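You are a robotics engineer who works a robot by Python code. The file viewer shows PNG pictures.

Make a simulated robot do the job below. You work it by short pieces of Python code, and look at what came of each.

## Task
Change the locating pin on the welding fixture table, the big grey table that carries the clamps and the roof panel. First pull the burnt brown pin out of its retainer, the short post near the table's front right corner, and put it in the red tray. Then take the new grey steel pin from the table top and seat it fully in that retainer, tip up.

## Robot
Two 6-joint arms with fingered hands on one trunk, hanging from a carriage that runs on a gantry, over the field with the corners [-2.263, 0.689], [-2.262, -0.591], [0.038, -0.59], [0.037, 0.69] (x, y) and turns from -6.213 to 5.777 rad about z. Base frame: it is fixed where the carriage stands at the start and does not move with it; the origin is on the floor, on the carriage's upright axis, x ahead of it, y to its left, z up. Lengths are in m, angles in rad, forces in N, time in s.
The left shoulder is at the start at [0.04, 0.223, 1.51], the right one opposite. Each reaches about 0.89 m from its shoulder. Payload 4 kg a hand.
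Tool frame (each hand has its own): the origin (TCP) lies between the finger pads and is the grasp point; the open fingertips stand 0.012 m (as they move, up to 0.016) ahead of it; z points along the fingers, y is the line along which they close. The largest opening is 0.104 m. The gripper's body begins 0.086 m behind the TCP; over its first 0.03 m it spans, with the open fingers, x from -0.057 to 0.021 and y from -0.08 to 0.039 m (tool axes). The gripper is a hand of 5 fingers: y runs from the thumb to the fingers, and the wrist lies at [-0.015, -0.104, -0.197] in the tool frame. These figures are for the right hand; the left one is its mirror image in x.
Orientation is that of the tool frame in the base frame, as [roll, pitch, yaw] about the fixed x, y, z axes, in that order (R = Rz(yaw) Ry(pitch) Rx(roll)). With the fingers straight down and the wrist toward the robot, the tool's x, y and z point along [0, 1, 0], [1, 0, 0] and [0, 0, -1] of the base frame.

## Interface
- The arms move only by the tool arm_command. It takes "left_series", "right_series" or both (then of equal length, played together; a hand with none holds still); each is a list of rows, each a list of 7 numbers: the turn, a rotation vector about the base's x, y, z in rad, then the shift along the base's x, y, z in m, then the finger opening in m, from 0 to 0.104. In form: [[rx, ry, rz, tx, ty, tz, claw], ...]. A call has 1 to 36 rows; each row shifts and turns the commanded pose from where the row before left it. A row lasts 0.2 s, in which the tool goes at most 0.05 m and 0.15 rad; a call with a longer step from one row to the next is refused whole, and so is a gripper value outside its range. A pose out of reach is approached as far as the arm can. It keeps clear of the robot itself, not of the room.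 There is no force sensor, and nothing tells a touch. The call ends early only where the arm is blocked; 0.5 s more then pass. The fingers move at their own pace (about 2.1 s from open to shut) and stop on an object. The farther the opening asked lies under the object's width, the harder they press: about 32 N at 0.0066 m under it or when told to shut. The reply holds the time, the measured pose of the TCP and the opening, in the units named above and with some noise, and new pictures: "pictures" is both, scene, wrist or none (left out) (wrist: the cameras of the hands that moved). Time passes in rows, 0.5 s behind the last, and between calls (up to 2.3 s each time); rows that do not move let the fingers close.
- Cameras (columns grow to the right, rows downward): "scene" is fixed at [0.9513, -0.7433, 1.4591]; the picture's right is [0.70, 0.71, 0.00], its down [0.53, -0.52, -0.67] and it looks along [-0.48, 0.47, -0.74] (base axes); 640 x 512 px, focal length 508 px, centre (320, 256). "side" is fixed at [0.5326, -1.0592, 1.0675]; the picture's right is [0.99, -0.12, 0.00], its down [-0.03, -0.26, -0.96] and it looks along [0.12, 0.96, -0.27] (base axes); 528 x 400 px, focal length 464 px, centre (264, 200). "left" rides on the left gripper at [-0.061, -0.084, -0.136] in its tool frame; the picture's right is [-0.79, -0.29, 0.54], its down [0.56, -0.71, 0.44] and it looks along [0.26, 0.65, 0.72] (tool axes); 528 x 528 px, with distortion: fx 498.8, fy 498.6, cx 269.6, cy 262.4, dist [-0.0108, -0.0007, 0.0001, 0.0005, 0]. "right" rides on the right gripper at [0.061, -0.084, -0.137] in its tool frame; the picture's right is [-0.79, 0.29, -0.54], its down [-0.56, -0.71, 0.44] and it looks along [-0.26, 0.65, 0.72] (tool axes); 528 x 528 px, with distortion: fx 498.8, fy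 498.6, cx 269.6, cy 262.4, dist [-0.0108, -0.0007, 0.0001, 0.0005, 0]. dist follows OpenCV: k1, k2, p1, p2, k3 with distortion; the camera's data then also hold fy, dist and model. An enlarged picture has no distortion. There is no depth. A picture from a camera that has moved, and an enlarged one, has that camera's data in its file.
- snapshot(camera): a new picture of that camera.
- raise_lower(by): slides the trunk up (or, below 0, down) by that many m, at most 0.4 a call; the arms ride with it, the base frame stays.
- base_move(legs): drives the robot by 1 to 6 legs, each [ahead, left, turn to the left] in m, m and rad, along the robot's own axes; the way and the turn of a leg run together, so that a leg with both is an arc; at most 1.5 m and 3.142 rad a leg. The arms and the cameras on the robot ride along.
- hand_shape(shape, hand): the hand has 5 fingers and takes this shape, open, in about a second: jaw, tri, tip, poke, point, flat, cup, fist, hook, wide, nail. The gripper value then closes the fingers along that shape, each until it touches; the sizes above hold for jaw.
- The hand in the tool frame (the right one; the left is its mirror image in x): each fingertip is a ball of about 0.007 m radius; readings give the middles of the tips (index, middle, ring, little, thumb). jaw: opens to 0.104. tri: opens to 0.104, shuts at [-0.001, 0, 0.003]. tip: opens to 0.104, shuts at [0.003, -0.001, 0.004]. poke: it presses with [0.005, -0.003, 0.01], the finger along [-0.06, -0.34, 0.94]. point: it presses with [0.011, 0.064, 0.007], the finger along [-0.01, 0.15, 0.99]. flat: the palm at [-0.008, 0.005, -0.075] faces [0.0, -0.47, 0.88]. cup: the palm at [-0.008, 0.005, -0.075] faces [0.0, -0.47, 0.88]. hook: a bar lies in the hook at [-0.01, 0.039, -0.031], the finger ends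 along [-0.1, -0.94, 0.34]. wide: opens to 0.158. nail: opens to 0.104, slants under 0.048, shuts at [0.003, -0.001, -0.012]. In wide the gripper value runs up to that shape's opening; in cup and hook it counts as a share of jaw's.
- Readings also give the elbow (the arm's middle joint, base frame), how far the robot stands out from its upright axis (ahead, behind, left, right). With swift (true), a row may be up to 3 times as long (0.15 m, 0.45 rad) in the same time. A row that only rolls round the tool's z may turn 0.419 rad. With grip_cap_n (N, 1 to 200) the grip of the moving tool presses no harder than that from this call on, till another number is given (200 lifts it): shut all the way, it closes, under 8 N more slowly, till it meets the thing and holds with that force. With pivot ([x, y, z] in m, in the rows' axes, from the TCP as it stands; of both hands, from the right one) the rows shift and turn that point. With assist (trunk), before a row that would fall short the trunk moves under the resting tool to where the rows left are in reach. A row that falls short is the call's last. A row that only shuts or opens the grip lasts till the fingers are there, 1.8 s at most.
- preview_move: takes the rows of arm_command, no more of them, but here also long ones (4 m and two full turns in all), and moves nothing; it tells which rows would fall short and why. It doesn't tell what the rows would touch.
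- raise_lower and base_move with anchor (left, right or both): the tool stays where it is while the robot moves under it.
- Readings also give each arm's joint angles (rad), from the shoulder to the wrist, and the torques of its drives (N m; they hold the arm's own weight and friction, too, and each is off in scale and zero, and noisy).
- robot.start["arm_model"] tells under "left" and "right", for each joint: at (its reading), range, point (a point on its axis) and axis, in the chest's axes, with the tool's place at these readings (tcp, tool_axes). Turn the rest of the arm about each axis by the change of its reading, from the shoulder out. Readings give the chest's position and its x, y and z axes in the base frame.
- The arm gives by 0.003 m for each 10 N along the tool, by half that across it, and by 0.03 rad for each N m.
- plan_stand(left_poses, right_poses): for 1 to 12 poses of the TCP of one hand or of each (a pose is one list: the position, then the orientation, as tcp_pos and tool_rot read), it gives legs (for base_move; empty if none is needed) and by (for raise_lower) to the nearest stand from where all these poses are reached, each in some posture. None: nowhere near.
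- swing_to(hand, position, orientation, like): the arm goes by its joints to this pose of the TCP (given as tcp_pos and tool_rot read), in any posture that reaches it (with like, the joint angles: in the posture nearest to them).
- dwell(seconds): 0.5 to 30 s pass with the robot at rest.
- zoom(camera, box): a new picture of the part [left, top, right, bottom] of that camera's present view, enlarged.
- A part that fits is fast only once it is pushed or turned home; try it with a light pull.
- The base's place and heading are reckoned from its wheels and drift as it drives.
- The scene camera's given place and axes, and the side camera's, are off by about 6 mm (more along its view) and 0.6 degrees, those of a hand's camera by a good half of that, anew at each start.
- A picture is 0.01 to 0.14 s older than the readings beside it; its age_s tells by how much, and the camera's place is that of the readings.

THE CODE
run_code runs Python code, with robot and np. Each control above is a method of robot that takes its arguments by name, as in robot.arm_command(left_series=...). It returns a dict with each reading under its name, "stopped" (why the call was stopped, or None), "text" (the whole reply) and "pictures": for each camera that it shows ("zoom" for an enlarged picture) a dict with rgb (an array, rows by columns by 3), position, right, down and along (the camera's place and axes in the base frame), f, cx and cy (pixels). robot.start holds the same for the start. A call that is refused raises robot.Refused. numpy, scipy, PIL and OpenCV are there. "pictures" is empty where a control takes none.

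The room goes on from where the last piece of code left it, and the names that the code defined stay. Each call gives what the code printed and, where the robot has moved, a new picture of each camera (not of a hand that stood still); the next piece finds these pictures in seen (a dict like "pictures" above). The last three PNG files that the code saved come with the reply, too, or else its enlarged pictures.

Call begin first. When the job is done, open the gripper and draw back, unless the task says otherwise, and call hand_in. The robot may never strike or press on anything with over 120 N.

Request:
begin()

```text
The code runs in /workdir/runs/start0.
clock: 0.0
left_tcp_pos: [0.62, -0.0534, 0.95]
left_tool_rot: [-3.141, 0.001, 1.57]
left_grip_width: 0.1035
left_shape: jaw
left_fingertips: [[-0.0109, 0.0574, 0.0029], [0.0099, 0.0595, 0.004], [0.0308, 0.0586, 0.0005], [0.0556, 0.0548, -0.018], [0.0002, -0.0582, 0.0018]]
left_joint angles: [0.637, -0.342, 0.0, 0.649, 2.604, 0.714, -2.721]
left_joint torques: [17.76, -7.59, 0.08, 6.81, 0.67, -0.73, 0.02]
left_elbow: [0.2542, 0.1051, 1.2673]
right_tcp_pos: [0.4131, -0.4985, 1.0411]
right_tool_rot: [3.141, -0.001, 1.57]
right_grip_width: 0.1034
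right_shape: jaw
right_fingertips: [[0.0106, 0.0581, 0.0032], [-0.0104, 0.0589, 0.0039], [-0.0304, 0.0591, -0.0003], [-0.0546, 0.0549, -0.0185], [-0.0003, -0.0593, 0.0023]]
right_joint angles: [-0.354, 0.915, 0.0, 1.838, 0.67, -0.761, 0.307]
right_joint torques: [4.46, 14.25, -0.49, 4.78, -0.95, 0.64, 0.11]
right_elbow: [-0.0005, -0.4966, 1.3015]
trunk travel left (down, up): [-0.683, 0.117]
robot x, y, heading: [-0.0023, -0.0005, -0.001]
stands out: [0.696, 0.094, 0.294, 0.57]
chest position: [-0.0001, -0.0001, 1.5098]
chest axes: [[1.0, 0.0, 0.0], [0.0, 1.0, 0.0], [0.0, 0.0, 1.0]]
at 0 s; pictures: scene, right, left, side
```

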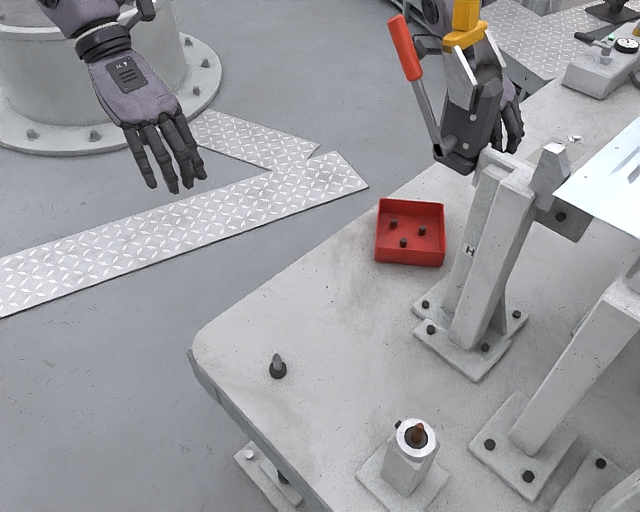

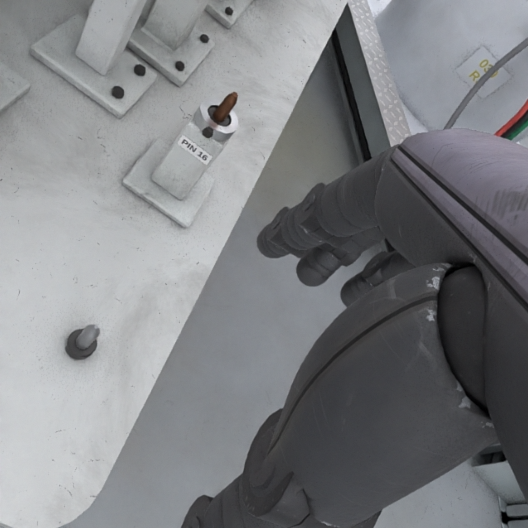

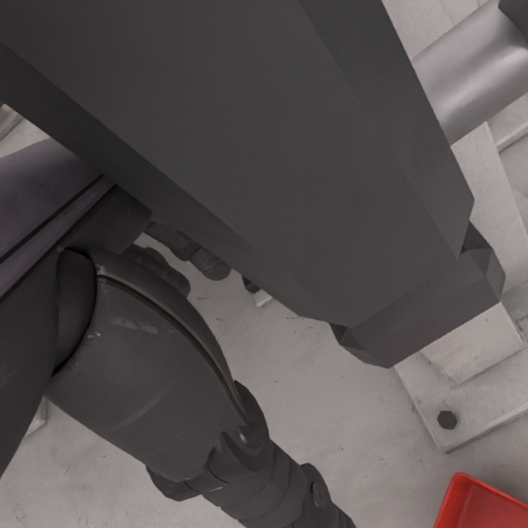

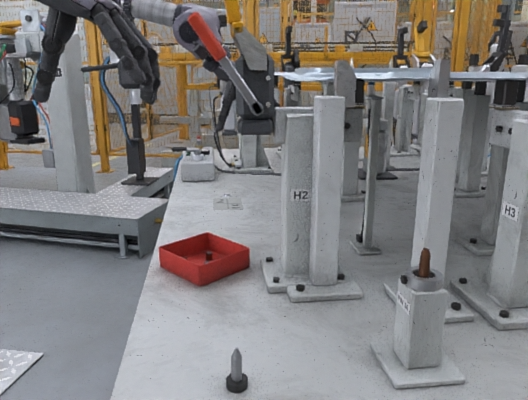

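```python
import numpy as np, cv2, pickle
from PIL import Image
S=robot.start
print(S.keys())
for k,p in S['pictures'].items():
    print(k,{a:b for a,b in p.items() if a!='rgb'})
print(S['arm_model'])
z1=robot.zoom(camera='side',box=[380,230,480,330])
z2=robot.zoom(camera='side',box=[196,325,276,400])
z3=robot.zoom(camera='right',box=[165,80,265,180])
print(z1['text'])
print({a:b for a,b in z1['pictures']['zoom'].items() if a!='rgb'})
```

```text
dict_keys(['stopped', 'text', 'clock', 'left_tcp_pos', 'left_tool_rot', 'left_grip_width', 'left_shape', 'left_fingertips', 'left_joint angles', 'left_joint torques', 'left_elbow', 'right_tcp_pos', 'right_tool_rot', 'right_grip_width', 'right_shape', 'right_fingertips', 'right_joint angles', 'right_joint torques', 'right_elbow', 'trunk travel left (down, up)', 'robot x, y, heading', 'stands out', 'chest position', 'chest axes', 'pictures', 'arm_model'])
scene {'position': array([ 0.9513, -0.7433,  1.4591]), 'right': array([0.7016, 0.7126, 0.    ]), 'down': array([ 0.5273, -0.5192, -0.6726]), 'along': array([-0.4792,  0.4719, -0.74  ]), 'f': 508.4, 'cx': 320.0, 'cy': 256.0, 'age_s': 0.084}
right {'position': array([ 0.3308, -0.4366,  1.1777]), 'right': array([ 0.2893, -0.7889,  0.5423]), 'down': array([-0.7064, -0.5583, -0.4352]), 'along': array([ 0.6459, -0.2572, -0.7187]), 'f': 498.8, 'cx': 269.6, 'cy': 262.4, 'fy': 498.6, 'dist': array([-0.0108, -0.0007,  0.0001,  0.0005,  0.    ]), 'model': 'radial', 'age_s': 0.072}
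left {'position': array([ 0.5355, -0.1137,  1.0871]), 'right': array([-0.2891, -0.7877, -0.544 ]), 'down': array([-0.7056,  0.5594, -0.435 ]), 'along': array([ 0.6469,  0.2582, -0.7176]), 'f': 498.8, 'cx': 269.6, 'cy': 262.4, 'fy': 498.6, 'dist': array([-0.0108, -0.0007,  0.0001,  0.0005,  0.    ]), 'model': 'radial', 'age_s': 0.074}
side {'position': array([ 0.5326, -1.0592,  1.0675]), 'right': array([ 0.9928, -0.1195,  0.    ]), 'down': array([-0.0318, -0.264 , -0.964 ]), 'along': array([ 0.1152,  0.9571, -0.2659]), 'f': 463.5, 'cx': 264.0, 'cy': 200.0, 'age_s': 0.087}
{'left': {'at': [0.63705, -0.34226, 0.0, 0.64909, 2.60421, 0.71367, -2.72184], 'range': [[-1.15192, 2.96706], [-0.40143, 2.56563], [0.0, 0.0], [0.03491, 2.51327], [-2.86234, 2.86234], [-2.00713, 2.00713], [-3.00197, 3.00197]], 'point': [[0.04, 0.1524, 0.0], [0.04, 0.223, 0.0], [0.0978, 0.1883, -0.0782], [0.2571, 0.1075, -0.2426], [0.3401, 0.0749, -0.2949], [0.5155, -0.0384, -0.3614], [0.5487, -0.0384, -0.4053]], 'axis': [[0.0, -1.0, 0.0], [0.8039, 0.0, 0.5948], [0.0, 0.0, 0.0], [-0.1997, -0.942, 0.2698], [-0.9322, 0.2674, 0.2438], [0.326, 0.913, 0.2451], [-0.6019, 0.0006, 0.7986]], 'slides': [False, False, False, False, False, False, False], 'tcp': [0.62, -0.0535, -0.5586], 'tool_axes': [[0.0006, 1.0, -0.0003], [1.0, -0.0006, 0.0001], [0.0001, -0.0003, -1.0]]}, 'right': {'at': [-0.3536, 0.91403, 0.0, 1.83836, 0.67038, -0.76131, 0.30788], 'range': [[-1.15192, 2.96706], [-0.40143, 2.56563], [0.0, 0.0], [0.03491, 2.51327], [-2.86234, 2.86234], [-2.00713, 2.00713], [-3.00197, 3.00197]], 'point': [[0.04, -0.1523, 0.0], [0.04, -0.223, 0.0], [0.0182, -0.3048, -0.0591], [-0.0044, -0.4955, -0.2076], [0.0919, -0.498, -0.2451], [0.3089, -0.5136, -0.272], [0.3419, -0.5136, -0.316]], 'axis': [[0.0, -1.0, 0.0], [-0.9381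, 0.0, 0.3463], [0.0, 0.0, 0.0], [0.2743, -0.6105, 0.743], [0.9606, 0.2093, -0.1826], [0.2423, -0.953, 0.1821], [0.6016, 0.0003, -0.7988]], 'slides': [False, False, False, False, False, False, False], 'tcp': [0.4133, -0.4986, -0.4693], 'tool_axes': [[-0.0003, 1.0, 0.0002], [1.0, 0.0003, -0.0002], [-0.0002, 0.0002, -1.0]]}}
4.00 times; it has an f, cx and cy of its own
{'position': array([ 0.5326, -1.0592,  1.0675]), 'right': array([ 0.9928, -0.1195,  0.    ]), 'down': array([-0.0318, -0.264 , -0.964 ]), 'along': array([ 0.1152,  0.9571, -0.2659]), 'f': 1854.1, 'cx': -400.0, 'cy': -120.0, 'age_s': 0.087}
at 0 s; pictures: 002_zoom.png, 003_zoom.png, 004_zoom.png
```

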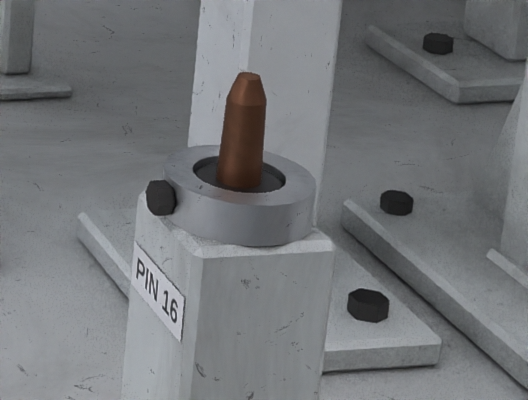

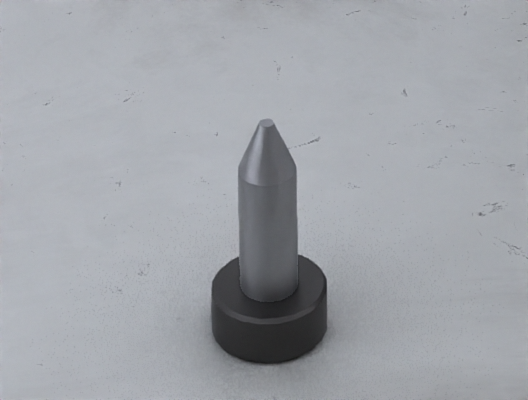

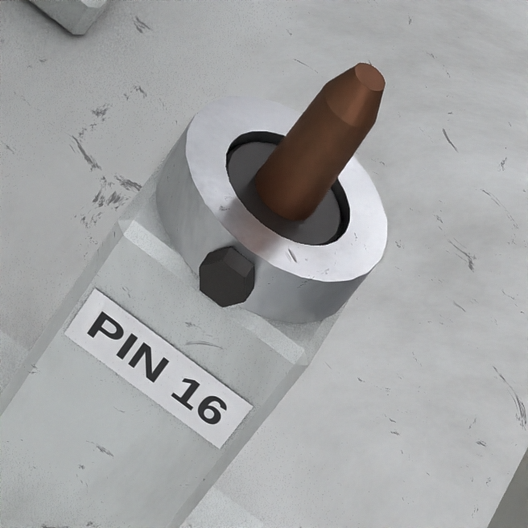

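```python
from scipy.spatial.transform import Rotation as Rot
def ray(p,u,v):
    if 'dist' in p and p['dist'] is not None:
        K=np.array([[p['f'],0,p['cx']],[0,p.get('fy',p['f']),p['cy']],[0,0,1]])
        x,y=cv2.undistortPoints(np.array([[[u,v]]],float),K,np.array(p['dist'],float))[0,0]
    else:
        x=(u-p['cx'])/p['f']; y=(v-p['cy'])/p.get('fy',p['f'])
    d=np.array(p['right'])*x+np.array(p['down'])*y+np.array(p['along'])
    return np.array(p['position'],float), d/np.linalg.norm(d)
def proj(p,X):
    X=np.atleast_2d(X)-np.array(p['position'])
    M=np.array([p['right'],p['down'],p['along']])
    c=X@np.linalg.inv(M)
    x=c[:,0]/c[:,2]; y=c[:,1]/c[:,2]
    if 'dist' in p and p['dist'] is not None:
        k1,k2,p1,p2,k3=p['dist']; r2=x*x+y*y; s=1+k1*r2+k2*r2**2+k3*r2**3
        x,y=x*s+2*p1*x*y+p2*(r2+2*x*x), y*s+p1*(r2+2*y*y)+2*p2*x*y
    return np.stack([p['f']*x+p['cx'],p.get('fy',p['f'])*y+p['cy']],1).squeeze()
def tri(obs):
    A=np.zeros((3,3)); b=np.zeros(3); rs=[ray(*o) for o in obs]
    for o,d in rs:
        P=np.eye(3)-np.outer(d,d); A+=P; b+=P@o
    X=np.linalg.solve(A,b)
    return X,[float(np.linalg.norm(np.cross(X-o,d))) for o,d in rs]
def onz(p,u,v,z):
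    o,d=ray(p,u,v); return o+d*(z-o[2])/d[2]
def Z(cam,box): return robot.zoom(camera=cam,box=box)['pictures']['zoom']
np.set_printoptions(precision=4,suppress=True)
zo_side=z1['pictures']['zoom']; zn_side=z2['pictures']['zoom']; zo_r=z3['pictures']['zoom']
zn_r=Z('right',[39,298,127,386])
zo_sc=Z('scene',[365,395,472,481])
zn_sc=Z('scene',[225,325,332,411])
```

```text
at 0 s; pictures: 005_zoom.png, 006_zoom.png, 007_zoom.png
```

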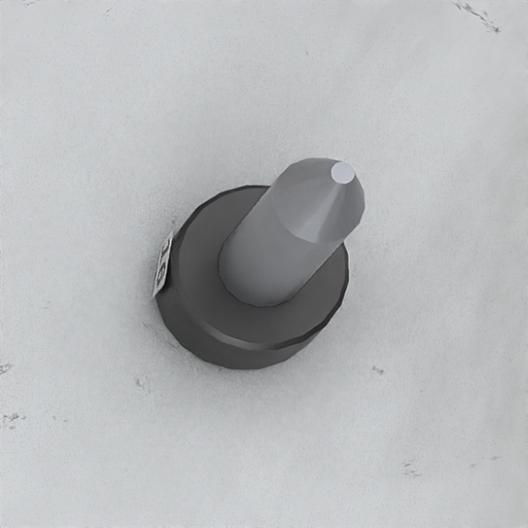

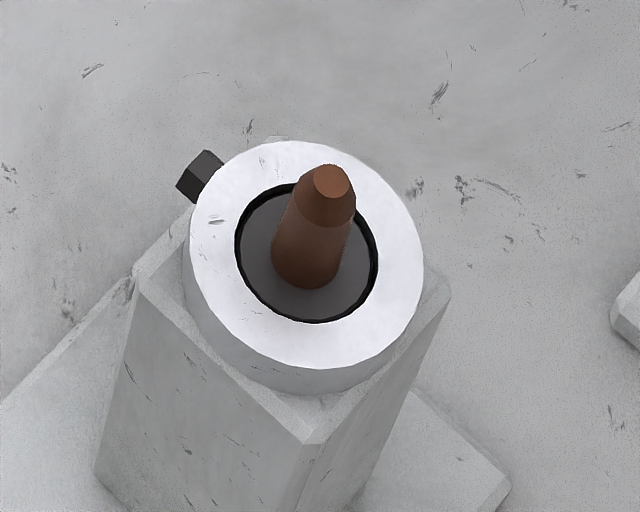

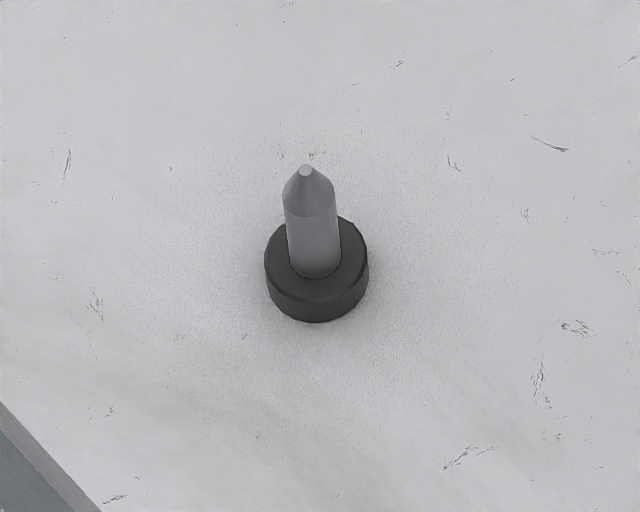

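```python
P0=S['pictures']
print('old tip',tri([(zo_side,249,75),(zo_r,370,77),(zo_sc,331,181)]))
print('old tip r+side',tri([(zo_side,249,75),(zo_r,370,77)]))
print('old tip r+sc',tri([(zo_sc,331,181),(zo_r,370,77)]))
print('ring centre',tri([(zo_side,240,175),(zo_r,287,188),(zo_sc,306,253)]))
print('new tip',tri([(zn_side,266,122),(zn_r,343,172),(zn_sc,305,170)]))
print('new collar top',tri([(zn_side,269,286),(zn_r,261,263),(zn_sc,316,255)]))
zt_sc=Z('scene',[355,180,475,276])
zt_side=Z('side',[150,215,260,298])
```

```text
old tip (array([ 0.8445, -0.4483,  0.8153]), [0.003814236720905032, 0.0031934905039857618, 0.003750546332609551])
old tip r+side (array([ 0.8499, -0.4451,  0.8126]), [0.0009016611398949884, 0.0009016611398950427])
old tip r+sc (array([ 0.8417, -0.4473,  0.8159]), [0.0025653194360545184, 0.002565319436054639])
ring centre (array([ 0.8447, -0.448 ,  0.7755]), [0.004101895334775206, 0.003392537290468159, 0.004070254724287529])
new tip (array([ 0.5623, -0.4659,  0.6831]), [0.0021572368331607976, 0.0019071556508198858, 0.0025738332717347386])
new collar top (array([ 0.5622, -0.4655,  0.6318]), [0.002824324373406723, 0.002401517322538433, 0.0032293866591973403])
at 0 s; pictures: 008_zoom.png, 009_zoom.png
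```

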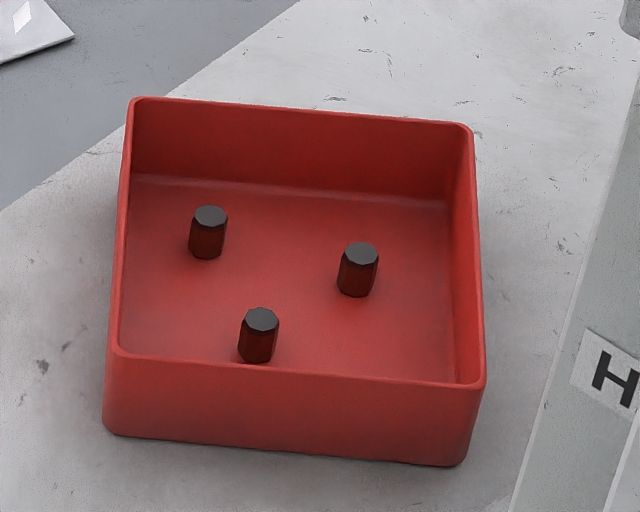

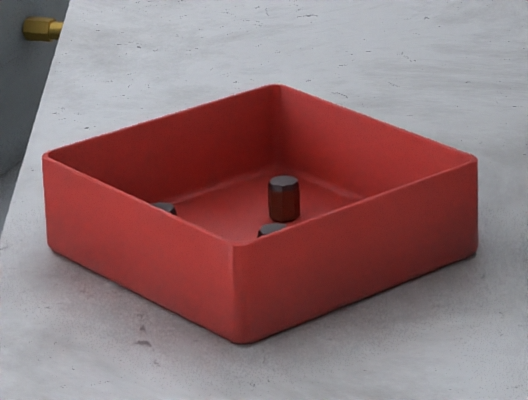

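```python
for a,b in [((44,155),(133,99)),((276,86),(470,124)),((476,157),(484,387)),((236,245),(113,353))]:
    print('tray',tri([(zt_side,*a),(zt_sc,*b)]))
print('tray bottom near',tri([(zt_side,240,343),(zt_sc,108,432)]))
print('cap',tri([(zt_side,283,181),(zt_sc,360,252)]))
for u,v in [(210,215),(360,252),(261,318)]: print(onz(zt_sc,u,v,0.637))
# sizes
def sz(p,X,px): return px/p['f']*np.dot(X-p['position'],p['along'])
print('new shaft',sz(zn_side,np.array([.562,-.466,.65]),58),'collar',sz(zn_side,np.array([.562,-.466,.63]),116))
print('old shaft',sz(zo_side,np.array([.845,-.448,.79]),43),'bore',sz(zo_side,np.array([.845,-.448,.776]),93),'ring',sz(zo_side,np.array([.845,-.448,.776]),151))
# heights on new pin from side
def hz(p,u,v,xy):
    o,d=ray(p,u,v); t=np.dot(np.array(xy)-o[:2],d[:2])/np.dot(d[:2],d[:2]); return o+d*t
for n,uv in dict(tip=(266,122),cone=(268,172),colltop=(269,286),bot=(269,328)).items(): print(n,hz(zn_side,*uv,(.5622,-.4657)))
for n,uv in dict(tip=(249,75),cone=(246,102),colltop=(239,181),ringtop=(240,175),ringbot=(237,216)).items(): print(n,hz(zo_side,*uv,(.8447,-.448)))
sc=P0['scene']; sd=P0['side']
print('H2 post top', tri([(sc,505,178),(sd,329,98)]))
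print('red handle top', tri([(sc,396,20),(sd,193,17)]), 'bottom',tri([(sc,414,77),(sd,219,55)]))
print('clamp bottom', tri([(sc,462,170),(sd,256,132)]))
for uv in [(413,331),(477,382),(529,315),(469,446),(530,502),(578,431),(195,345),(330,510),(520,105)]: print(uv,onz(sc,*uv,0.625))
```

```text
tray (array([ 0.4095, -0.013 ,  0.6699]), [0.0001488630403785916, 0.00014886304037850666])
tray (array([0.5226, 0.0798, 0.6687]), [0.0005156446018756346, 0.0005156446018754866])
tray (array([ 0.6198, -0.045 ,  0.6712]), [0.00020311388154486124, 0.00020311388154478608])
tray (array([ 0.5046, -0.1349,  0.67  ]), [0.00026633018398538076, 0.000266330183985647])
tray bottom near (array([ 0.5047, -0.1323,  0.621 ]), [2.874655483782853e-05, 2.874655483790584e-05])
cap (array([0.525 , 0.0053, 0.6437]), [0.0006252611640847226, 0.0006252611640847673])
[ 0.4605 -0.0164  0.637 ]
[0.5208 0.012  0.637 ]
[ 0.516  -0.0495  0.637 ]
new shaft 0.01600453351401642 collar 0.03225860709518223
old shaft 0.0161126561404455 bore 0.035035025106520686 ring 0.056884825710587346
tip [ 0.5636 -0.4658  0.6808]
cone [ 0.5639 -0.4658  0.6652]
colltop [ 0.5636 -0.4658  0.6289]
bot [ 0.5634 -0.4658  0.6152]
tip [ 0.8481 -0.4497  0.8153]
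cone [ 0.848  -0.4497  0.8045]
colltop [ 0.8482 -0.4498  0.7727]
ringtop [ 0.8483 -0.4499  0.7751]
ringbot [ 0.8487 -0.4501  0.7584]
H2 post top (array([ 0.7518, -0.1996,  1.0261]), [0.00742915571210718, 0.007429155712107412])
red handle top (array([ 0.5142, -0.1673,  1.1603]), [0.002630360536342118, 0.002630360536342153]) bottom (array([ 0.5593, -0.1706,  1.0952]), [0.003424488754545027, 0.0034244887545447646])
clamp bottom (array([ 0.6362, -0.1121,  0.9442]), [0.007864285313911333, 0.007864285313911493])
(413, 331) [ 0.6799 -0.2208  0.625 ]
(477, 382) [ 0.83   -0.2251  0.625 ]
(529, 315) [ 0.8192 -0.0249  0.625 ]
(469, 446) [ 0.8869 -0.3338  0.625 ]
(530, 502) [ 1.0028 -0.3401  0.625 ]
(578, 431) [ 1.0014 -0.1811  0.625 ]
(195, 345) [ 0.4073 -0.5432  0.625 ]
(330, 510) [ 0.7948 -0.5677  0.625 ]
(520, 105) [0.3958 0.6562 0.625 ]
at 0 s; pictures: none, as the robot has not moved
```

```python
a=Z('side',[130,0,400,205]); b=Z('scene',[350,0,640,232]); c=Z('side',[330,40,528,400])
```

```text
at 0 s; pictures: 010_zoom.png, 011_zoom.png, 012_zoom.png
```

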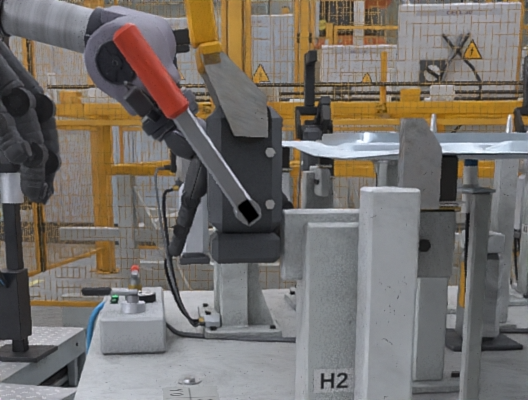

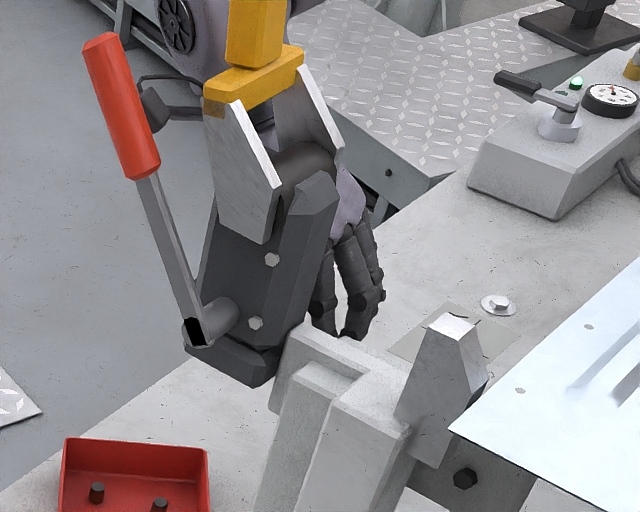

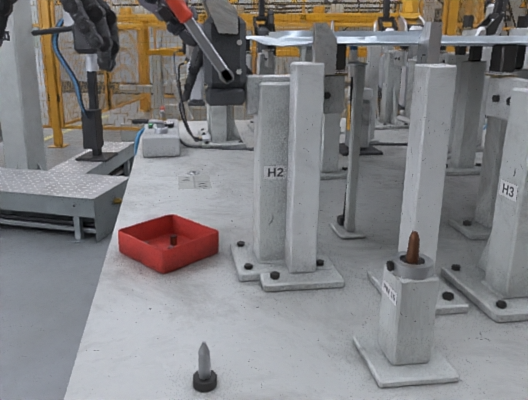

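```python
from scipy.optimize import least_squares
AM=S['arm_model']
def fk(hand,q):
    m=AM[hand]; T=np.eye(4); pts=[]
    for i in range(7):
        a=np.array(m['axis'][i]); p=np.array(m['point'][i])
        pts.append(T[:3,:3]@p+T[:3,3])
        if np.linalg.norm(a)<.5: continue
        R=Rot.from_rotvec(a/np.linalg.norm(a)*(q[i]-m['at'][i])).as_matrix()
        Ti=np.eye(4); Ti[:3,:3]=R; Ti[:3,3]=p-R@p; T=T@Ti
    R0=np.array(m['tool_axes']).T
    return T[:3,:3]@np.array(m['tcp'])+T[:3,3], T[:3,:3]@R0, np.array(pts)
def ik(hand,pos,R,stand,q0):
    x,y,z,h=stand; Rc=Rot.from_euler('z',h).as_matrix(); c=np.array([x,y,z])
    pl=Rc.T@(np.array(pos)-c); Rl=Rc.T@R
    idx=[0,1,3,4,5,6]; rg=np.array(AM[hand]['range'])[idx]
    def f(v):
        q=np.zeros(7); q[idx]=v; p,Rr,_=fk(hand,q)
        return np.r_[p-pl,0.3*Rot.from_matrix(Rr@Rl.T).as_rotvec()]
    r=least_squares(f,np.clip(np.array(q0)[idx],rg[:,0]+1e-3,rg[:,1]-1e-3),bounds=(rg[:,0],rg[:,1]))
    q=np.zeros(7); q[idx]=r.x
    return q,np.linalg.norm(r.fun),fk(hand,q)[2]@Rc.T+c
def Rdown(yaw=0): return Rot.from_euler('xyz',[np.pi,0,np.pi/2+yaw]).as_matrix()
OLD=np.array([.845,-.448,.795]); NEW=np.array([.562,-.466,.652]); TRAY=np.array([.514,-.028,.66])
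qr=S['right_joint angles']
for st in [(0.03,-.22,1.11,0),(0.03,-.3,1.15,.4),(0.03,-.3,1.15,.7),(0.03,-.4,1.15,.7),(0.03,-.4,1.2,1.0),(0.03,-.2,1.15,.7),(0.03,-.5,1.15,.7)]:
  for yaw in [0,.3]:
    print(st,yaw)
    for n,X in dict(old=OLD,oldup=OLD+[0,0,.08],new=NEW,newup=NEW+[0,0,.2],tray=TRAY).items():
        q,e,pts=ik('right',X,Rdown(yaw),st,qr); print('  ',n,q.round(2),round(e,4),'elbow',pts[3].round(2))
print(robot.plan_stand(right_poses=[[*OLD,np.pi,0,np.pi/2],[*(OLD+[0,0,.08]),np.pi,0,np.pi/2],[*NEW,np.pi,0,np.pi/2]])['text'])
for uv in [(222,75),(120,150),(0,140),(368,187),(0,316)]: print(uv,onz(sc,*uv,0.0))
```

```text
(0.03, -0.22, 1.11, 0) 0
   old [ 1.3  -0.07  0.    0.17 -0.08 -0.8   0.09] 0.0196 elbow [ 0.41 -0.42  1.05]
   oldup [ 1.42 -0.07  0.    0.17 -0.06 -0.93  0.08] 0.0113 elbow [ 0.41 -0.42  1.09]
   new [ 0.17 -0.08  0.    1.74 -0.07 -1.26 -0.01] 0.0 elbow [ 0.16 -0.42  0.78]
   newup [ 0.48 -0.11  0.    2.04 -0.11 -1.86 -0.05] 0.0 elbow [ 0.25 -0.41  0.82]
   tray [ 0.59 -0.4   0.    0.82  0.05 -0.94  0.04] 0.2408 elbow [ 0.27 -0.31  0.86]
(0.03, -0.22, 1.11, 0) 0.3
   old [ 1.31 -0.02  0.    0.22  0.2  -0.86 -0.35] 0.0269 elbow [ 0.41 -0.44  1.05]
   oldup [ 1.42 -0.02  0.    0.22  0.19 -0.99 -0.33] 0.0188 elbow [ 0.41 -0.44  1.09]
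   new [ 0.19  0.02  0.    1.75  0.2  -1.32 -0.29] 0.0 elbow [ 0.16 -0.45  0.78]
   newup [ 0.48  0.03  0.    2.06  0.22 -1.9  -0.16] 0.0 elbow [ 0.26 -0.45  0.82]
   tray [ 0.53 -0.4   0.    0.94  0.23 -1.   -0.34] 0.2151 elbow [ 0.26 -0.31  0.85]
(0.03, -0.3, 1.15, 0.4) 0
   old [ 0.8   0.27  0.    0.99  0.03 -1.17  0.26] 0.0 elbow [ 0.43 -0.47  0.94]
   oldup [ 0.88  0.28  0.    1.1   0.04 -1.37  0.24] 0.0 elbow [ 0.44 -0.47  0.96]
   new [-0.17  0.19  0.    1.9  -0.11 -1.15  0.5 ] 0.0 elbow [ 0.15 -0.56  0.81]
   newup [ 0.08  0.34  0.    2.35  0.06 -1.83  0.51] 0.0 elbow [ 0.25 -0.58  0.83]
   tray [ 0.78 -0.4   0.    0.03 -1.28 -0.57  1.61] 0.1308 elbow [ 0.33 -0.27  0.95]
(0.03, -0.3, 1.15, 0.4) 0.3
   old [ 0.82  0.33  0.    0.98  0.28 -1.17 -0.09] 0.0 elbow [ 0.43 -0.49  0.95]
   oldup [ 0.89  0.35  0.    1.1   0.28 -1.37 -0.06] 0.0 elbow [ 0.45 -0.49  0.97]
   new [-0.2   0.31  0.    1.94  0.16 -1.09  0.23] 0.0 elbow [ 0.16 -0.6   0.82]
   newup [-0.04  0.66  0.    2.39  0.44 -1.62  0.54] 0.0 elbow [ 0.25 -0.68  0.88]
   tray [ 0.51 -0.4   0.    0.88 -0.36 -0.86  0.33] 0.1249 elbow [ 0.27 -0.3   0.89]
(0.03, -0.3, 1.15, 0.7) 0
   old [ 0.33  0.78  0.    1.4   0.4  -1.23  0.6 ] 0.0 elbow [ 0.44 -0.56  0.93]
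   oldup [ 0.41  0.87  0.    1.51  0.47 -1.41  0.61] 0.0 elbow [ 0.46 -0.57  0.96]
   new [-0.65  0.68  0.    2.04 -0.09 -1.02  1.26] 0.0 elbow [ 0.24 -0.7   0.92]
   newup [-0.51  1.05  0.    2.51  0.17 -1.68  1.44] 0.0606 elbow [ 0.35 -0.71  0.98]
   tray [ 0.32 -0.4   0.    1.19 -0.85 -1.13  0.96] 0.0415 elbow [ 0.22 -0.26  0.86]
(0.03, -0.3, 1.15, 0.7) 0.3
   old [ 0.3   0.87  0.    1.39  0.66 -1.13  0.28] 0.0 elbow [ 0.45 -0.58  0.95]
   oldup [ 0.36  0.97  0.    1.5   0.74 -1.28  0.33] 0.0 elbow [ 0.46 -0.6   0.98]
   new [-0.76  0.85  0.    2.02 -0.01 -0.76  1.16] 0.0 elbow [ 0.27 -0.73  0.96]
   newup [-0.55  1.08  0.    2.51  0.18 -1.51  1.24] 0.0853 elbow [ 0.35 -0.71  1.  ]
   tray [ 0.25 -0.4   0.    1.33 -0.68 -1.05  0.56] 0.0312 elbow [ 0.2  -0.27  0.85]
(0.03, -0.4, 1.15, 0.7) 0
   old [ 0.53  0.52  0.    1.3   0.12 -1.31  0.55] 0.0 elbow [ 0.45 -0.56  0.91]
   oldup [ 0.63  0.56  0.    1.41  0.16 -1.51  0.52] 0.0 elbow [ 0.47 -0.56  0.93]
   new [-0.32  0.24  0.    1.99 -0.25 -1.21  0.87] 0.0 elbow [ 0.2  -0.66  0.82]
   newup [-0.12  0.53  0.    2.48  0.04 -1.9   0.91] 0.0 elbow [ 0.31 -0.68  0.85]
   tray [ 0.93 -0.4   0.    0.03 -1.   -0.92  1.6 ] 0.0567 elbow [ 0.33 -0.27  0.98]
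(0.03, -0.4, 1.15, 0.7) 0.3
   old [ 0.51  0.6   0.    1.33  0.38 -1.25  0.26] 0.0 elbow [ 0.45 -0.59  0.92]
   oldup [ 0.6   0.65  0.    1.43  0.41 -1.44  0.27] 0.0 elbow [ 0.48 -0.59  0.94]
   new [-0.39  0.37  0.    2.03 -0.03 -1.07  0.65] 0.0 elbow [ 0.21 -0.7   0.84]
   newup [-0.41  1.1   0.    2.51  0.36 -1.46  1.21] 0.0101 elbow [ 0.38 -0.8   0.99]
   tray [ 0.58 -0.4   0.    0.74 -0.77 -0.92  0.87] 0.0519 elbow [ 0.27 -0.31  0.9 ]
(0.03, -0.4, 1.2, 1.0) 0
   old [-0.26  1.15  0.    1.51  0.53 -0.97  1.23] 0.0 elbow [ 0.5  -0.66  1.06]
   oldup [-0.39  1.45  0.    1.6   0.76 -0.97  1.37] 0.0205 elbow [ 0.53 -0.66  1.15]
   new [-0.72  0.55  0.    1.93 -0.28 -1.03  1.54] 0.0 elbow [ 0.3  -0.73  0.96]
   newup [-0.88  1.04  0.    2.51 -0.08 -1.64  1.85] 0.0537 elbow [ 0.43 -0.74  1.07]
   tray [ 0.4  -0.27  0.    0.96 -0.89 -1.17  1.35] 0.0 elbow [ 0.25 -0.3   0.91]
(0.03, -0.4, 1.2, 1.0) 0.3
   old [-0.45  1.3   0.    1.5   0.71 -0.66  1.04] 0.0 elbow [ 0.51 -0.68  1.1 ]
   oldup [-0.41  1.48  0.    1.52  0.94 -0.75  0.98] 0.033 elbow [ 0.54 -0.66  1.16]
   new [-0.82  0.66  0.    1.91 -0.26 -0.78  1.43] 0.0 elbow [ 0.32 -0.75  0.99]
   newup [-0.96  1.05  0.    2.5  -0.19 -1.46  1.68] 0.0757 elbow [ 0.42 -0.75  1.08]
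   tray [ 0.32 -0.25  0.    1.11 -0.77 -1.03  0.99] 0.0 elbow [ 0.24 -0.33  0.89]
(0.03, -0.2, 1.15, 0.7) 0
   old [ 0.08  1.07  0.    1.39  0.7  -1.02  0.65] 0.0 elbow [ 0.43 -0.55  0.99]
   oldup [ 0.    1.3   0.    1.51  0.87 -1.06  0.76] 0.0 elbow [ 0.44 -0.58  1.06]
   new [-1.15  1.25  0.    1.89 -0.34 -0.71  2.16] 0.0092 elbow [ 0.35 -0.65  1.08]
   newup [-0.74  1.06  0.    2.5  -0.05 -1.67  1.54] 0.1334 elbow [ 0.33 -0.63  1.  ]
   tray [ 0.06 -0.4   0.    1.58 -0.82 -1.16  0.77] 0.0108 elbow [ 0.15 -0.21  0.84]
(0.03, -0.2, 1.15, 0.7) 0.3
   old [ 0.06  1.14  0.    1.34  0.99 -0.9   0.24] 0.0 elbow [ 0.44 -0.56  1.01]
   oldup [-0.09  1.42  0.    1.46  1.2  -0.85  0.39] 0.0 elbow [ 0.44 -0.59  1.1 ]
   new [-1.15  1.27  0.    1.74 -0.62 -0.44  2.22] 0.0215 elbow [ 0.35 -0.65  1.08]
   newup [-0.78  1.07  0.    2.49 -0.07 -1.5   1.33] 0.1583 elbow [ 0.33 -0.64  1.01]
   tray [ 0.01 -0.4   0.    1.69 -0.64 -1.09  0.4 ] 0.0 elbow [ 0.14 -0.22  0.83]
(0.03, -0.5, 1.15, 0.7) 0
   old [ 0.71  0.3   0.    1.1  -0.11 -1.28  0.57] 0.0 elbow [ 0.45 -0.57  0.92]
   oldup [ 0.8   0.31  0.    1.21 -0.1  -1.47  0.52] 0.0 elbow [ 0.47 -0.56  0.94]
   new [-0.1  -0.07  0.    1.83 -0.48 -1.23  0.72] 0.0 elbow [ 0.19 -0.63  0.81]
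   newup [ 0.2  -0.11  0.    2.23 -0.52 -1.85  0.4 ] 0.0 elbow [ 0.26 -0.55  0.82]
   tray [ 0.95 -0.4   0.    0.03 -0.99 -0.77  1.6 ] 0.0875 elbow [ 0.33 -0.36  0.99]
(0.03, -0.5, 1.15, 0.7) 0.3
   old [ 0.69  0.36  0.    1.16  0.13 -1.24  0.26] 0.0 elbow [ 0.46 -0.59  0.92]
   oldup [ 0.78  0.39  0.    1.27  0.14 -1.43  0.24] 0.0 elbow [ 0.47 -0.59  0.94]
   new [-0.14  0.02  0.    1.9  -0.24 -1.17  0.44] 0.0 elbow [ 0.19 -0.66  0.81]
   newup [ 0.15  0.04  0.    2.32 -0.21 -1.87  0.28] 0.0 elbow [ 0.28 -0.6   0.81]
   tray [ 0.94 -0.4   0.    0.03 -1.02 -0.62  1.38] 0.0645 elbow [ 0.33 -0.37  0.99]
legs: [[0.0379, -0.2252, 0.0], [0.0, 0.0, 0.524]]
by: -0.4
(222, 75) [-1.3871  0.7707  0.    ]
(120, 150) [-1.1534 -0.0139  0.    ]
(0, 140) [-1.6386 -0.3905  0.    ]
(368, 187) [-0.1385  0.6279  0.    ]
(0, 316) [-0.5776 -0.8108  0.    ]
at 0 s; pictures: scene, side
```

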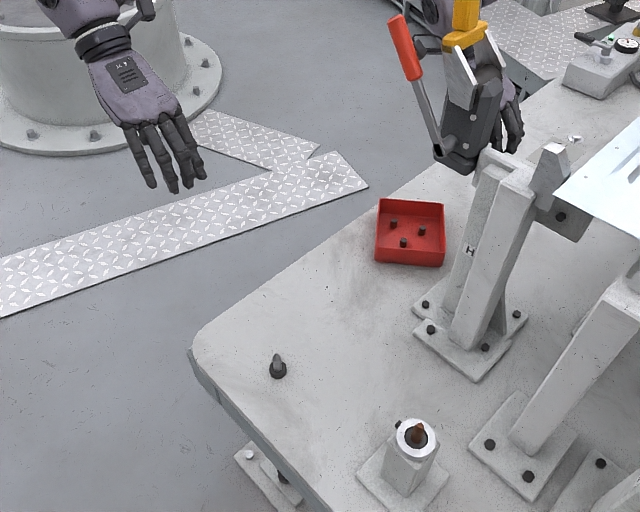

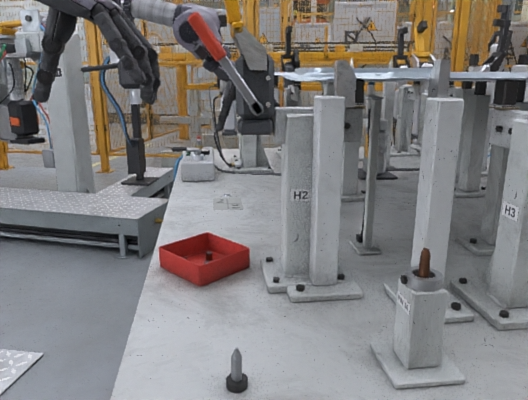

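```python
print('panel corner',tri([(sc,553,196),(sd,276,73)]))
last=S
def pose(hand,r=None):
    r=r or last
    return np.array(r[hand+'_tcp_pos']), Rot.from_euler('xyz',r[hand+'_tool_rot']).as_matrix()
def rows(dp,rv=(0,0,0),g=0.104,step=0.04,astep=0.12,n=None):
    dp=np.array(dp,float); rv=np.array(rv,float)
    n=n or max(1,int(np.ceil(max(np.linalg.norm(dp)/step,np.linalg.norm(rv)/astep))))
    return [[*map(float,rv/n),*map(float,dp/n),float(g)] for _ in range(n)]
L=rows([-.02,.10,0],step=.025)+rows([-.27,.37,.10])
print(robot.preview_move(left_series=L)['text'])
q=S['left_joint angles']
for X in [[.6,.047,.95],[.5,.18,.98],[.4,.32,1.02],[.33,.417,1.05]]:
    q,e,pts=ik('left',X,Rdown(),(0,0,1.51,0),q); print(X,q.round(2),round(e,4),pts[3].round(2))
```

```text
panel corner (array([ 0.7334, -0.1341,  1.0321]), [0.07347075253904564, 0.07347075253904567])
left hand would fall short: row 6, 7, 8, 9, 10, 11, 12, 13, 14, 15, 16, 17 (row 6: joint 4, 6 at its end (1 is at the shoulder); short by 0.04 m and 0.017 rad; another posture of the arm reaches the last pose; with assist the robot looks for a place from which the rows are in reach)
left fingertips at the last pose, as now bent (base frame): [[0.388, 0.405, 1.048], [0.389, 0.426, 1.047], [0.389, 0.447, 1.051], [0.385, 0.471, 1.069], [0.271, 0.416, 1.049]]
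[0.6, 0.047, 0.95] [ 0.4  -0.2   0.    1.07  2.86  0.84 -3.  ] 0.0039 [0.2  0.15 1.21]
[0.5, 0.18, 0.98] [ 0.03 -0.08  0.    1.68  2.86  1.04 -3.  ] 0.0603 [0.08 0.2  1.17]
[0.4, 0.32, 1.02] [-0.3   0.19  0.    2.08  2.86  1.09 -2.87] 0.1205 [-0.03  0.29  1.18]
[0.33, 0.417, 1.05] [-1.15  2.14  0.    2.16  2.85  0.73 -0.77] 0.0026 [0.22 0.51 1.56]
at 0 s; pictures: scene, side
```

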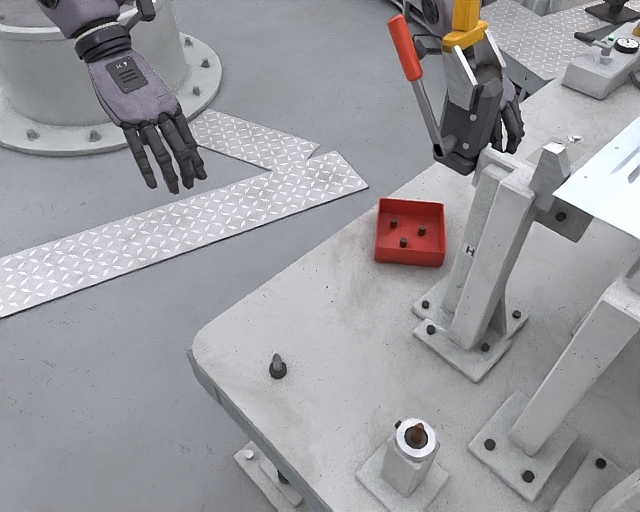

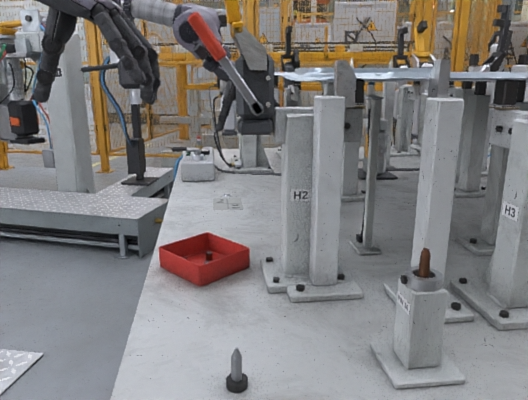

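```python
last=robot.base_move(legs=[[0,0.10,0],[-0.30,0.05,0]])
print(last['text'])
```

```text
clock: 3.1
left_tcp_pos: [0.3215, 0.0959, 0.9516]
left_tool_rot: [-3.141, 0.001, 1.57]
left_grip_width: 0.1039
left_shape: jaw
left_fingertips: [[-0.0109, 0.0574, 0.0029], [0.0099, 0.0595, 0.004], [0.0308, 0.0586, 0.0005], [0.0556, 0.0548, -0.018], [0.0002, -0.0582, 0.0018]]
left_joint angles: [0.637, -0.342, 0.0, 0.649, 2.604, 0.714, -2.721]
left_joint torques: [17.85, -7.41, 0.06, 7.01, 0.69, -0.76, 0.08]
left_elbow: [-0.0394, 0.2569, 1.2685]
right_tcp_pos: [0.1148, -0.3491, 1.0417]
right_tool_rot: [3.141, -0.001, 1.57]
right_grip_width: 0.1037
right_shape: jaw
right_fingertips: [[0.0106, 0.0581, 0.0032], [-0.0104, 0.0589, 0.0039], [-0.0304, 0.0591, -0.0003], [-0.0546, 0.0549, -0.0185], [-0.0003, -0.0593, 0.0023]]
right_joint angles: [-0.354, 0.915, 0.0, 1.838, 0.67, -0.761, 0.307]
right_joint torques: [4.51, 13.87, 0.21, 4.41, -0.96, 0.61, 0.07]
right_elbow: [-0.3005, -0.343, 1.3015]
trunk travel left (down, up): [-0.683, 0.117]
robot x, y, heading: [-0.2977, 0.1535, 0.0]
stands out: [0.696, 0.094, 0.294, 0.57]
chest position: [-0.2984, 0.1499, 1.5097]
chest axes: [[1.0, -0.0001, -0.0002], [0.0001, 1.0, 0.0], [0.0002, 0.0, 1.0]]
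at 3 s; pictures: scene, right, left, side
```

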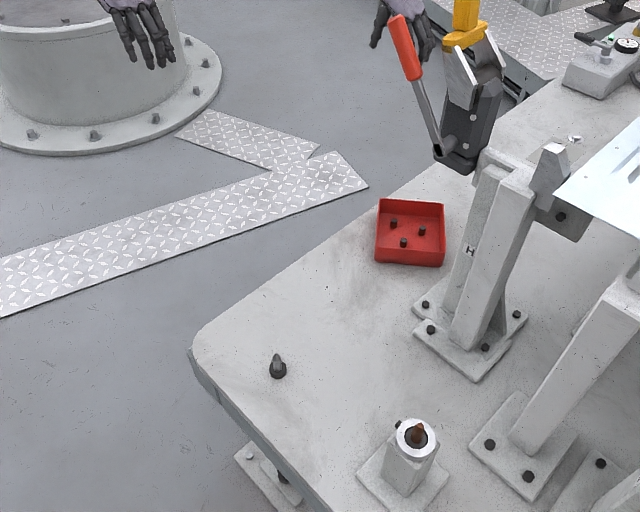

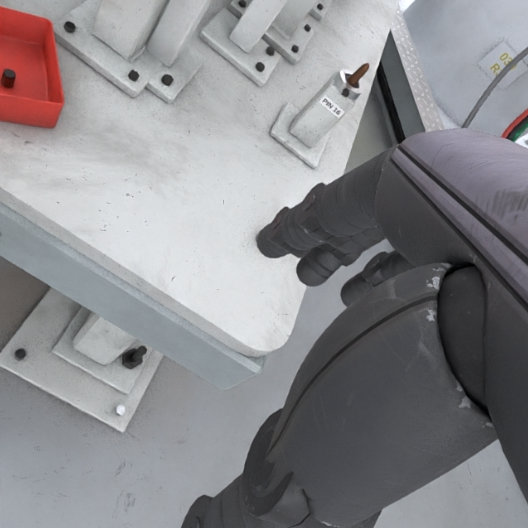

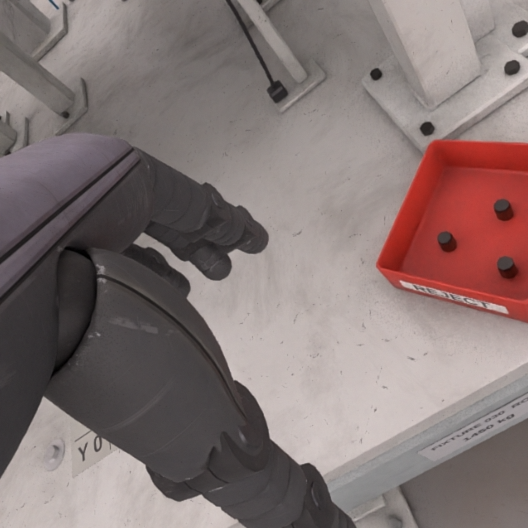

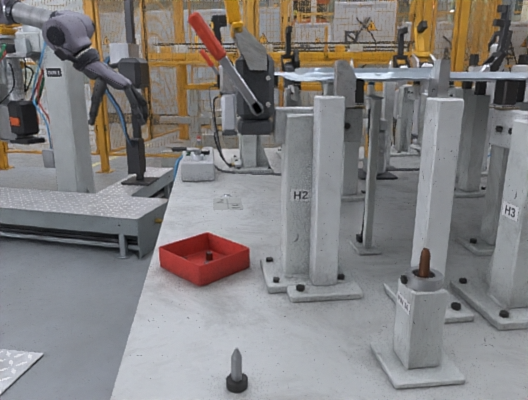

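```python
st=(-0.2984,0.15,1.51,0)
tgt=[0.0,0.55,1.02]
q,e,pts=ik('left',tgt,Rdown(),st,[-.4,.5,0,1.9,-.4,-.8,-.3]); print(q,e,pts)
last=robot.swing_to(hand='left',position=tgt,orientation=[np.pi,0,np.pi/2],like=[float(v) for v in q])
print(last['text'])
```

```text
[-0.7521  0.7743  0.      2.1442  0.1865 -0.7061  0.6241] 1.003054206486213e-08 [[-0.2584  0.3024  1.51  ]
 [-0.2584  0.373   1.51  ]
 [-0.3089  0.4452  1.4561]
 [-0.4044  0.6136  1.3097]
 [-0.318   0.5939  1.2564]
 [-0.1043  0.565   1.2173]
 [-0.0713  0.565   1.1733]]
clock: 7.2
left_tcp_pos: [-0.0008, 0.5506, 1.02]
left_tool_rot: [-3.14, 0.003, 1.57]
left_grip_width: 0.1039
left_shape: jaw
left_fingertips: [[-0.0109, 0.0574, 0.0029], [0.0099, 0.0595, 0.004], [0.0308, 0.0586, 0.0005], [0.0556, 0.0548, -0.018], [0.0002, -0.0582, 0.0018]]
left_joint angles: [-0.756, 0.778, 0.0, 2.142, 0.188, -0.702, 0.628]
left_joint torques: [0.56, 7.82, 0.28, 6.03, -0.82, 0.54, -0.03]
left_elbow: [-0.4039, 0.6108, 1.3121]
right_tcp_pos: [0.1144, -0.3491, 1.0418]
right_tool_rot: [3.141, -0.001, 1.57]
right_grip_width: 0.1037
right_shape: jaw
right_fingertips: [[0.0106, 0.0581, 0.0032], [-0.0104, 0.0589, 0.0039], [-0.0304, 0.0591, -0.0003], [-0.0546, 0.0549, -0.0185], [-0.0003, -0.0593, 0.0023]]
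right_joint angles: [-0.353, 0.911, 0.0, 1.836, 0.67, -0.761, 0.304]
right_joint torques: [4.75, 13.58, 0.21, 4.35, -1.04, 0.61, 0.07]
right_elbow: [-0.3012, -0.3437, 1.3062]
trunk travel left (down, up): [-0.683, 0.117]
robot x, y, heading: [-0.2982, 0.1535, 0.0]
stands out: [0.489, 0.181, 0.544, 0.57]
chest position: [-0.298, 0.15, 1.511]
chest axes: [[1.0, -0.0001, 0.0], [0.0001, 1.0, 0.0], [0.0, 0.0, 1.0]]
at 7 s; pictures: scene, left, side
```

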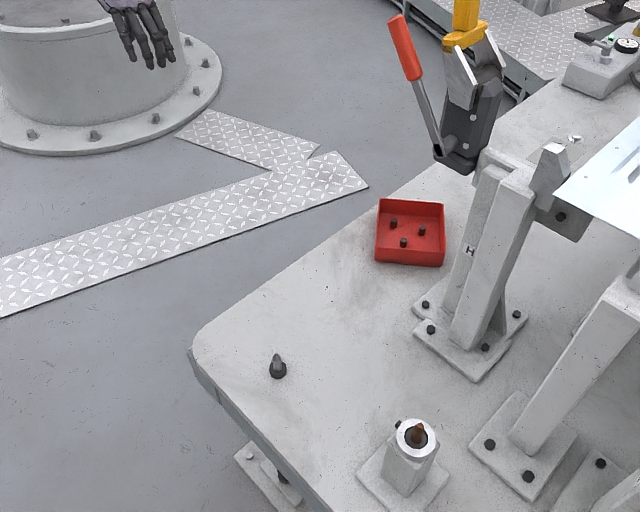

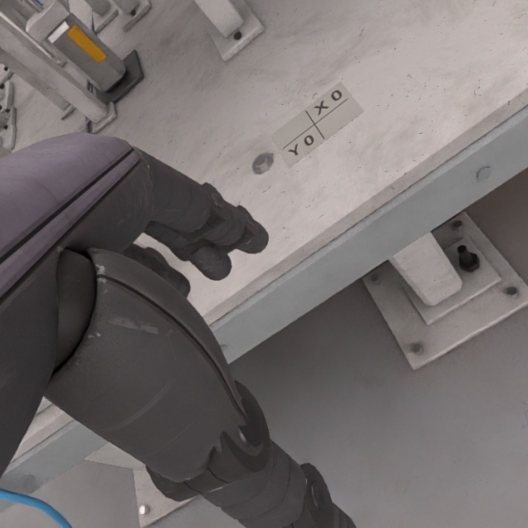

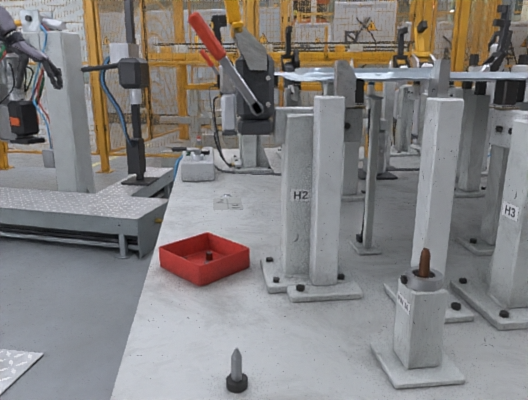

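```python
for st in [(0.03,-.33,1.2,.55),(0.03,-.33,1.17,.55),(0.03,-.36,1.22,.65)]:
    print(st)
    for n,X in dict(old=OLD,oldup=OLD+[0,0,.1],new=NEW,newup=NEW+[0,0,.2],mid=[.65,-.46,.9]).items():
        q,e,pts=ik('right',X,Rdown(0),st,qr); print('  ',n,q.round(2),round(e,4),'elbow',pts[3].round(2))
def leg(dx,dy,h): return [float(dx*np.cos(h)+dy*np.sin(h)),float(-dx*np.sin(h)+dy*np.cos(h)),0.0]
last=robot.base_move(legs=[[0,-0.15,0],[0,0,0.55],leg(0,-.33,.55),leg(.325,0,.55)])
print(last['text'])
```

```text
(0.03, -0.33, 1.2, 0.55)
   old [ 0.62  0.4   0.    1.08  0.09 -1.12  0.4 ] 0.0 elbow [ 0.43 -0.51  0.96]
   oldup [ 0.69  0.45  0.    1.26  0.13 -1.38  0.38] 0.0 elbow [ 0.45 -0.51  0.98]
   new [-0.29  0.24  0.    1.81 -0.19 -1.    0.74] 0.0 elbow [ 0.17 -0.6   0.87]
   newup [-0.21  0.53  0.    2.36  0.07 -1.63  0.83] 0.0 elbow [ 0.24 -0.67  0.9 ]
   mid [ 0.1   0.61  0.    2.16  0.24 -1.7   0.76] 0.0 elbow [ 0.33 -0.64  0.92]
(0.03, -0.33, 1.17, 0.55)
   old [ 0.63  0.42  0.    1.15  0.1  -1.2   0.39] 0.0 elbow [ 0.43 -0.51  0.93]
   oldup [ 0.73  0.46  0.    1.3   0.13 -1.45  0.37] 0.0 elbow [ 0.46 -0.51  0.96]
   new [-0.3   0.27  0.    1.91 -0.16 -1.09  0.73] 0.0 elbow [ 0.17 -0.61  0.84]
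   newup [-0.17  0.61  0.    2.43  0.14 -1.72  0.88] 0.0 elbow [ 0.27 -0.68  0.89]
   mid [ 0.16  0.65  0.    2.2   0.29 -1.78  0.78] 0.0 elbow [ 0.35 -0.64  0.91]
(0.03, -0.36, 1.22, 0.65)
   old [ 0.51  0.48  0.    1.13  0.12 -1.1   0.51] 0.0 elbow [ 0.43 -0.53  0.97]
   oldup [ 0.57  0.55  0.    1.34  0.18 -1.37  0.49] 0.0 elbow [ 0.45 -0.54  0.99]
   new [-0.33  0.25  0.    1.76 -0.26 -0.96  0.89] 0.0 elbow [ 0.18 -0.63  0.89]
   newup [-0.32  0.57  0.    2.36  0.02 -1.57  0.97] 0.0 elbow [ 0.26 -0.7   0.94]
   mid [-0.06  0.75  0.    2.2   0.26 -1.62  0.97] 0.0 elbow [ 0.35 -0.69  0.97]
clock: 13.9
left_tcp_pos: [0.0733, 0.1675, 1.0198]
left_tool_rot: [-3.14, 0.0, 2.117]
left_grip_width: 0.1039
left_shape: jaw
left_fingertips: [[-0.0109, 0.0574, 0.0029], [0.0099, 0.0595, 0.004], [0.0308, 0.0586, 0.0005], [0.0556, 0.0548, -0.018], [0.0002, -0.0582, 0.0018]]
left_joint angles: [-0.754, 0.777, 0.0, 2.142, 0.19, -0.703, 0.625]
left_joint torques: [-0.43, 8.13, 0.05, 6.12, -0.91, 0.56, -0.04]
left_elbow: [-0.305, 0.0135, 1.3116]
right_tcp_pos: [0.6383, -0.5425, 1.0402]
right_tool_rot: [-3.141, -0.001, 2.117]
right_grip_width: 0.1037
right_shape: jaw
right_fingertips: [[0.0106, 0.0581, 0.0032], [-0.0104, 0.0589, 0.0039], [-0.0304, 0.0591, -0.0003], [-0.0546, 0.0549, -0.0185], [-0.0003, -0.0593, 0.0023]]
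right_joint angles: [-0.353, 0.911, 0.0, 1.836, 0.67, -0.761, 0.304]
right_joint torques: [4.61, 14.07, -0.08, 4.64, -0.89, 0.65, 0.09]
right_elbow: [0.2824, -0.7542, 1.3028]
trunk travel left (down, up): [-0.684, 0.116]
robot x, y, heading: [0.026, -0.328, 0.541]
stands out: [0.489, 0.181, 0.543, 0.57]
chest position: [0.0269, -0.3288, 1.5095]
chest axes: [[0.855, 0.5186, 0.0001], [-0.5186, 0.855, -0.0001], [-0.0001, 0.0, 1.0]]
at 14 s; pictures: scene, right, left, side
```

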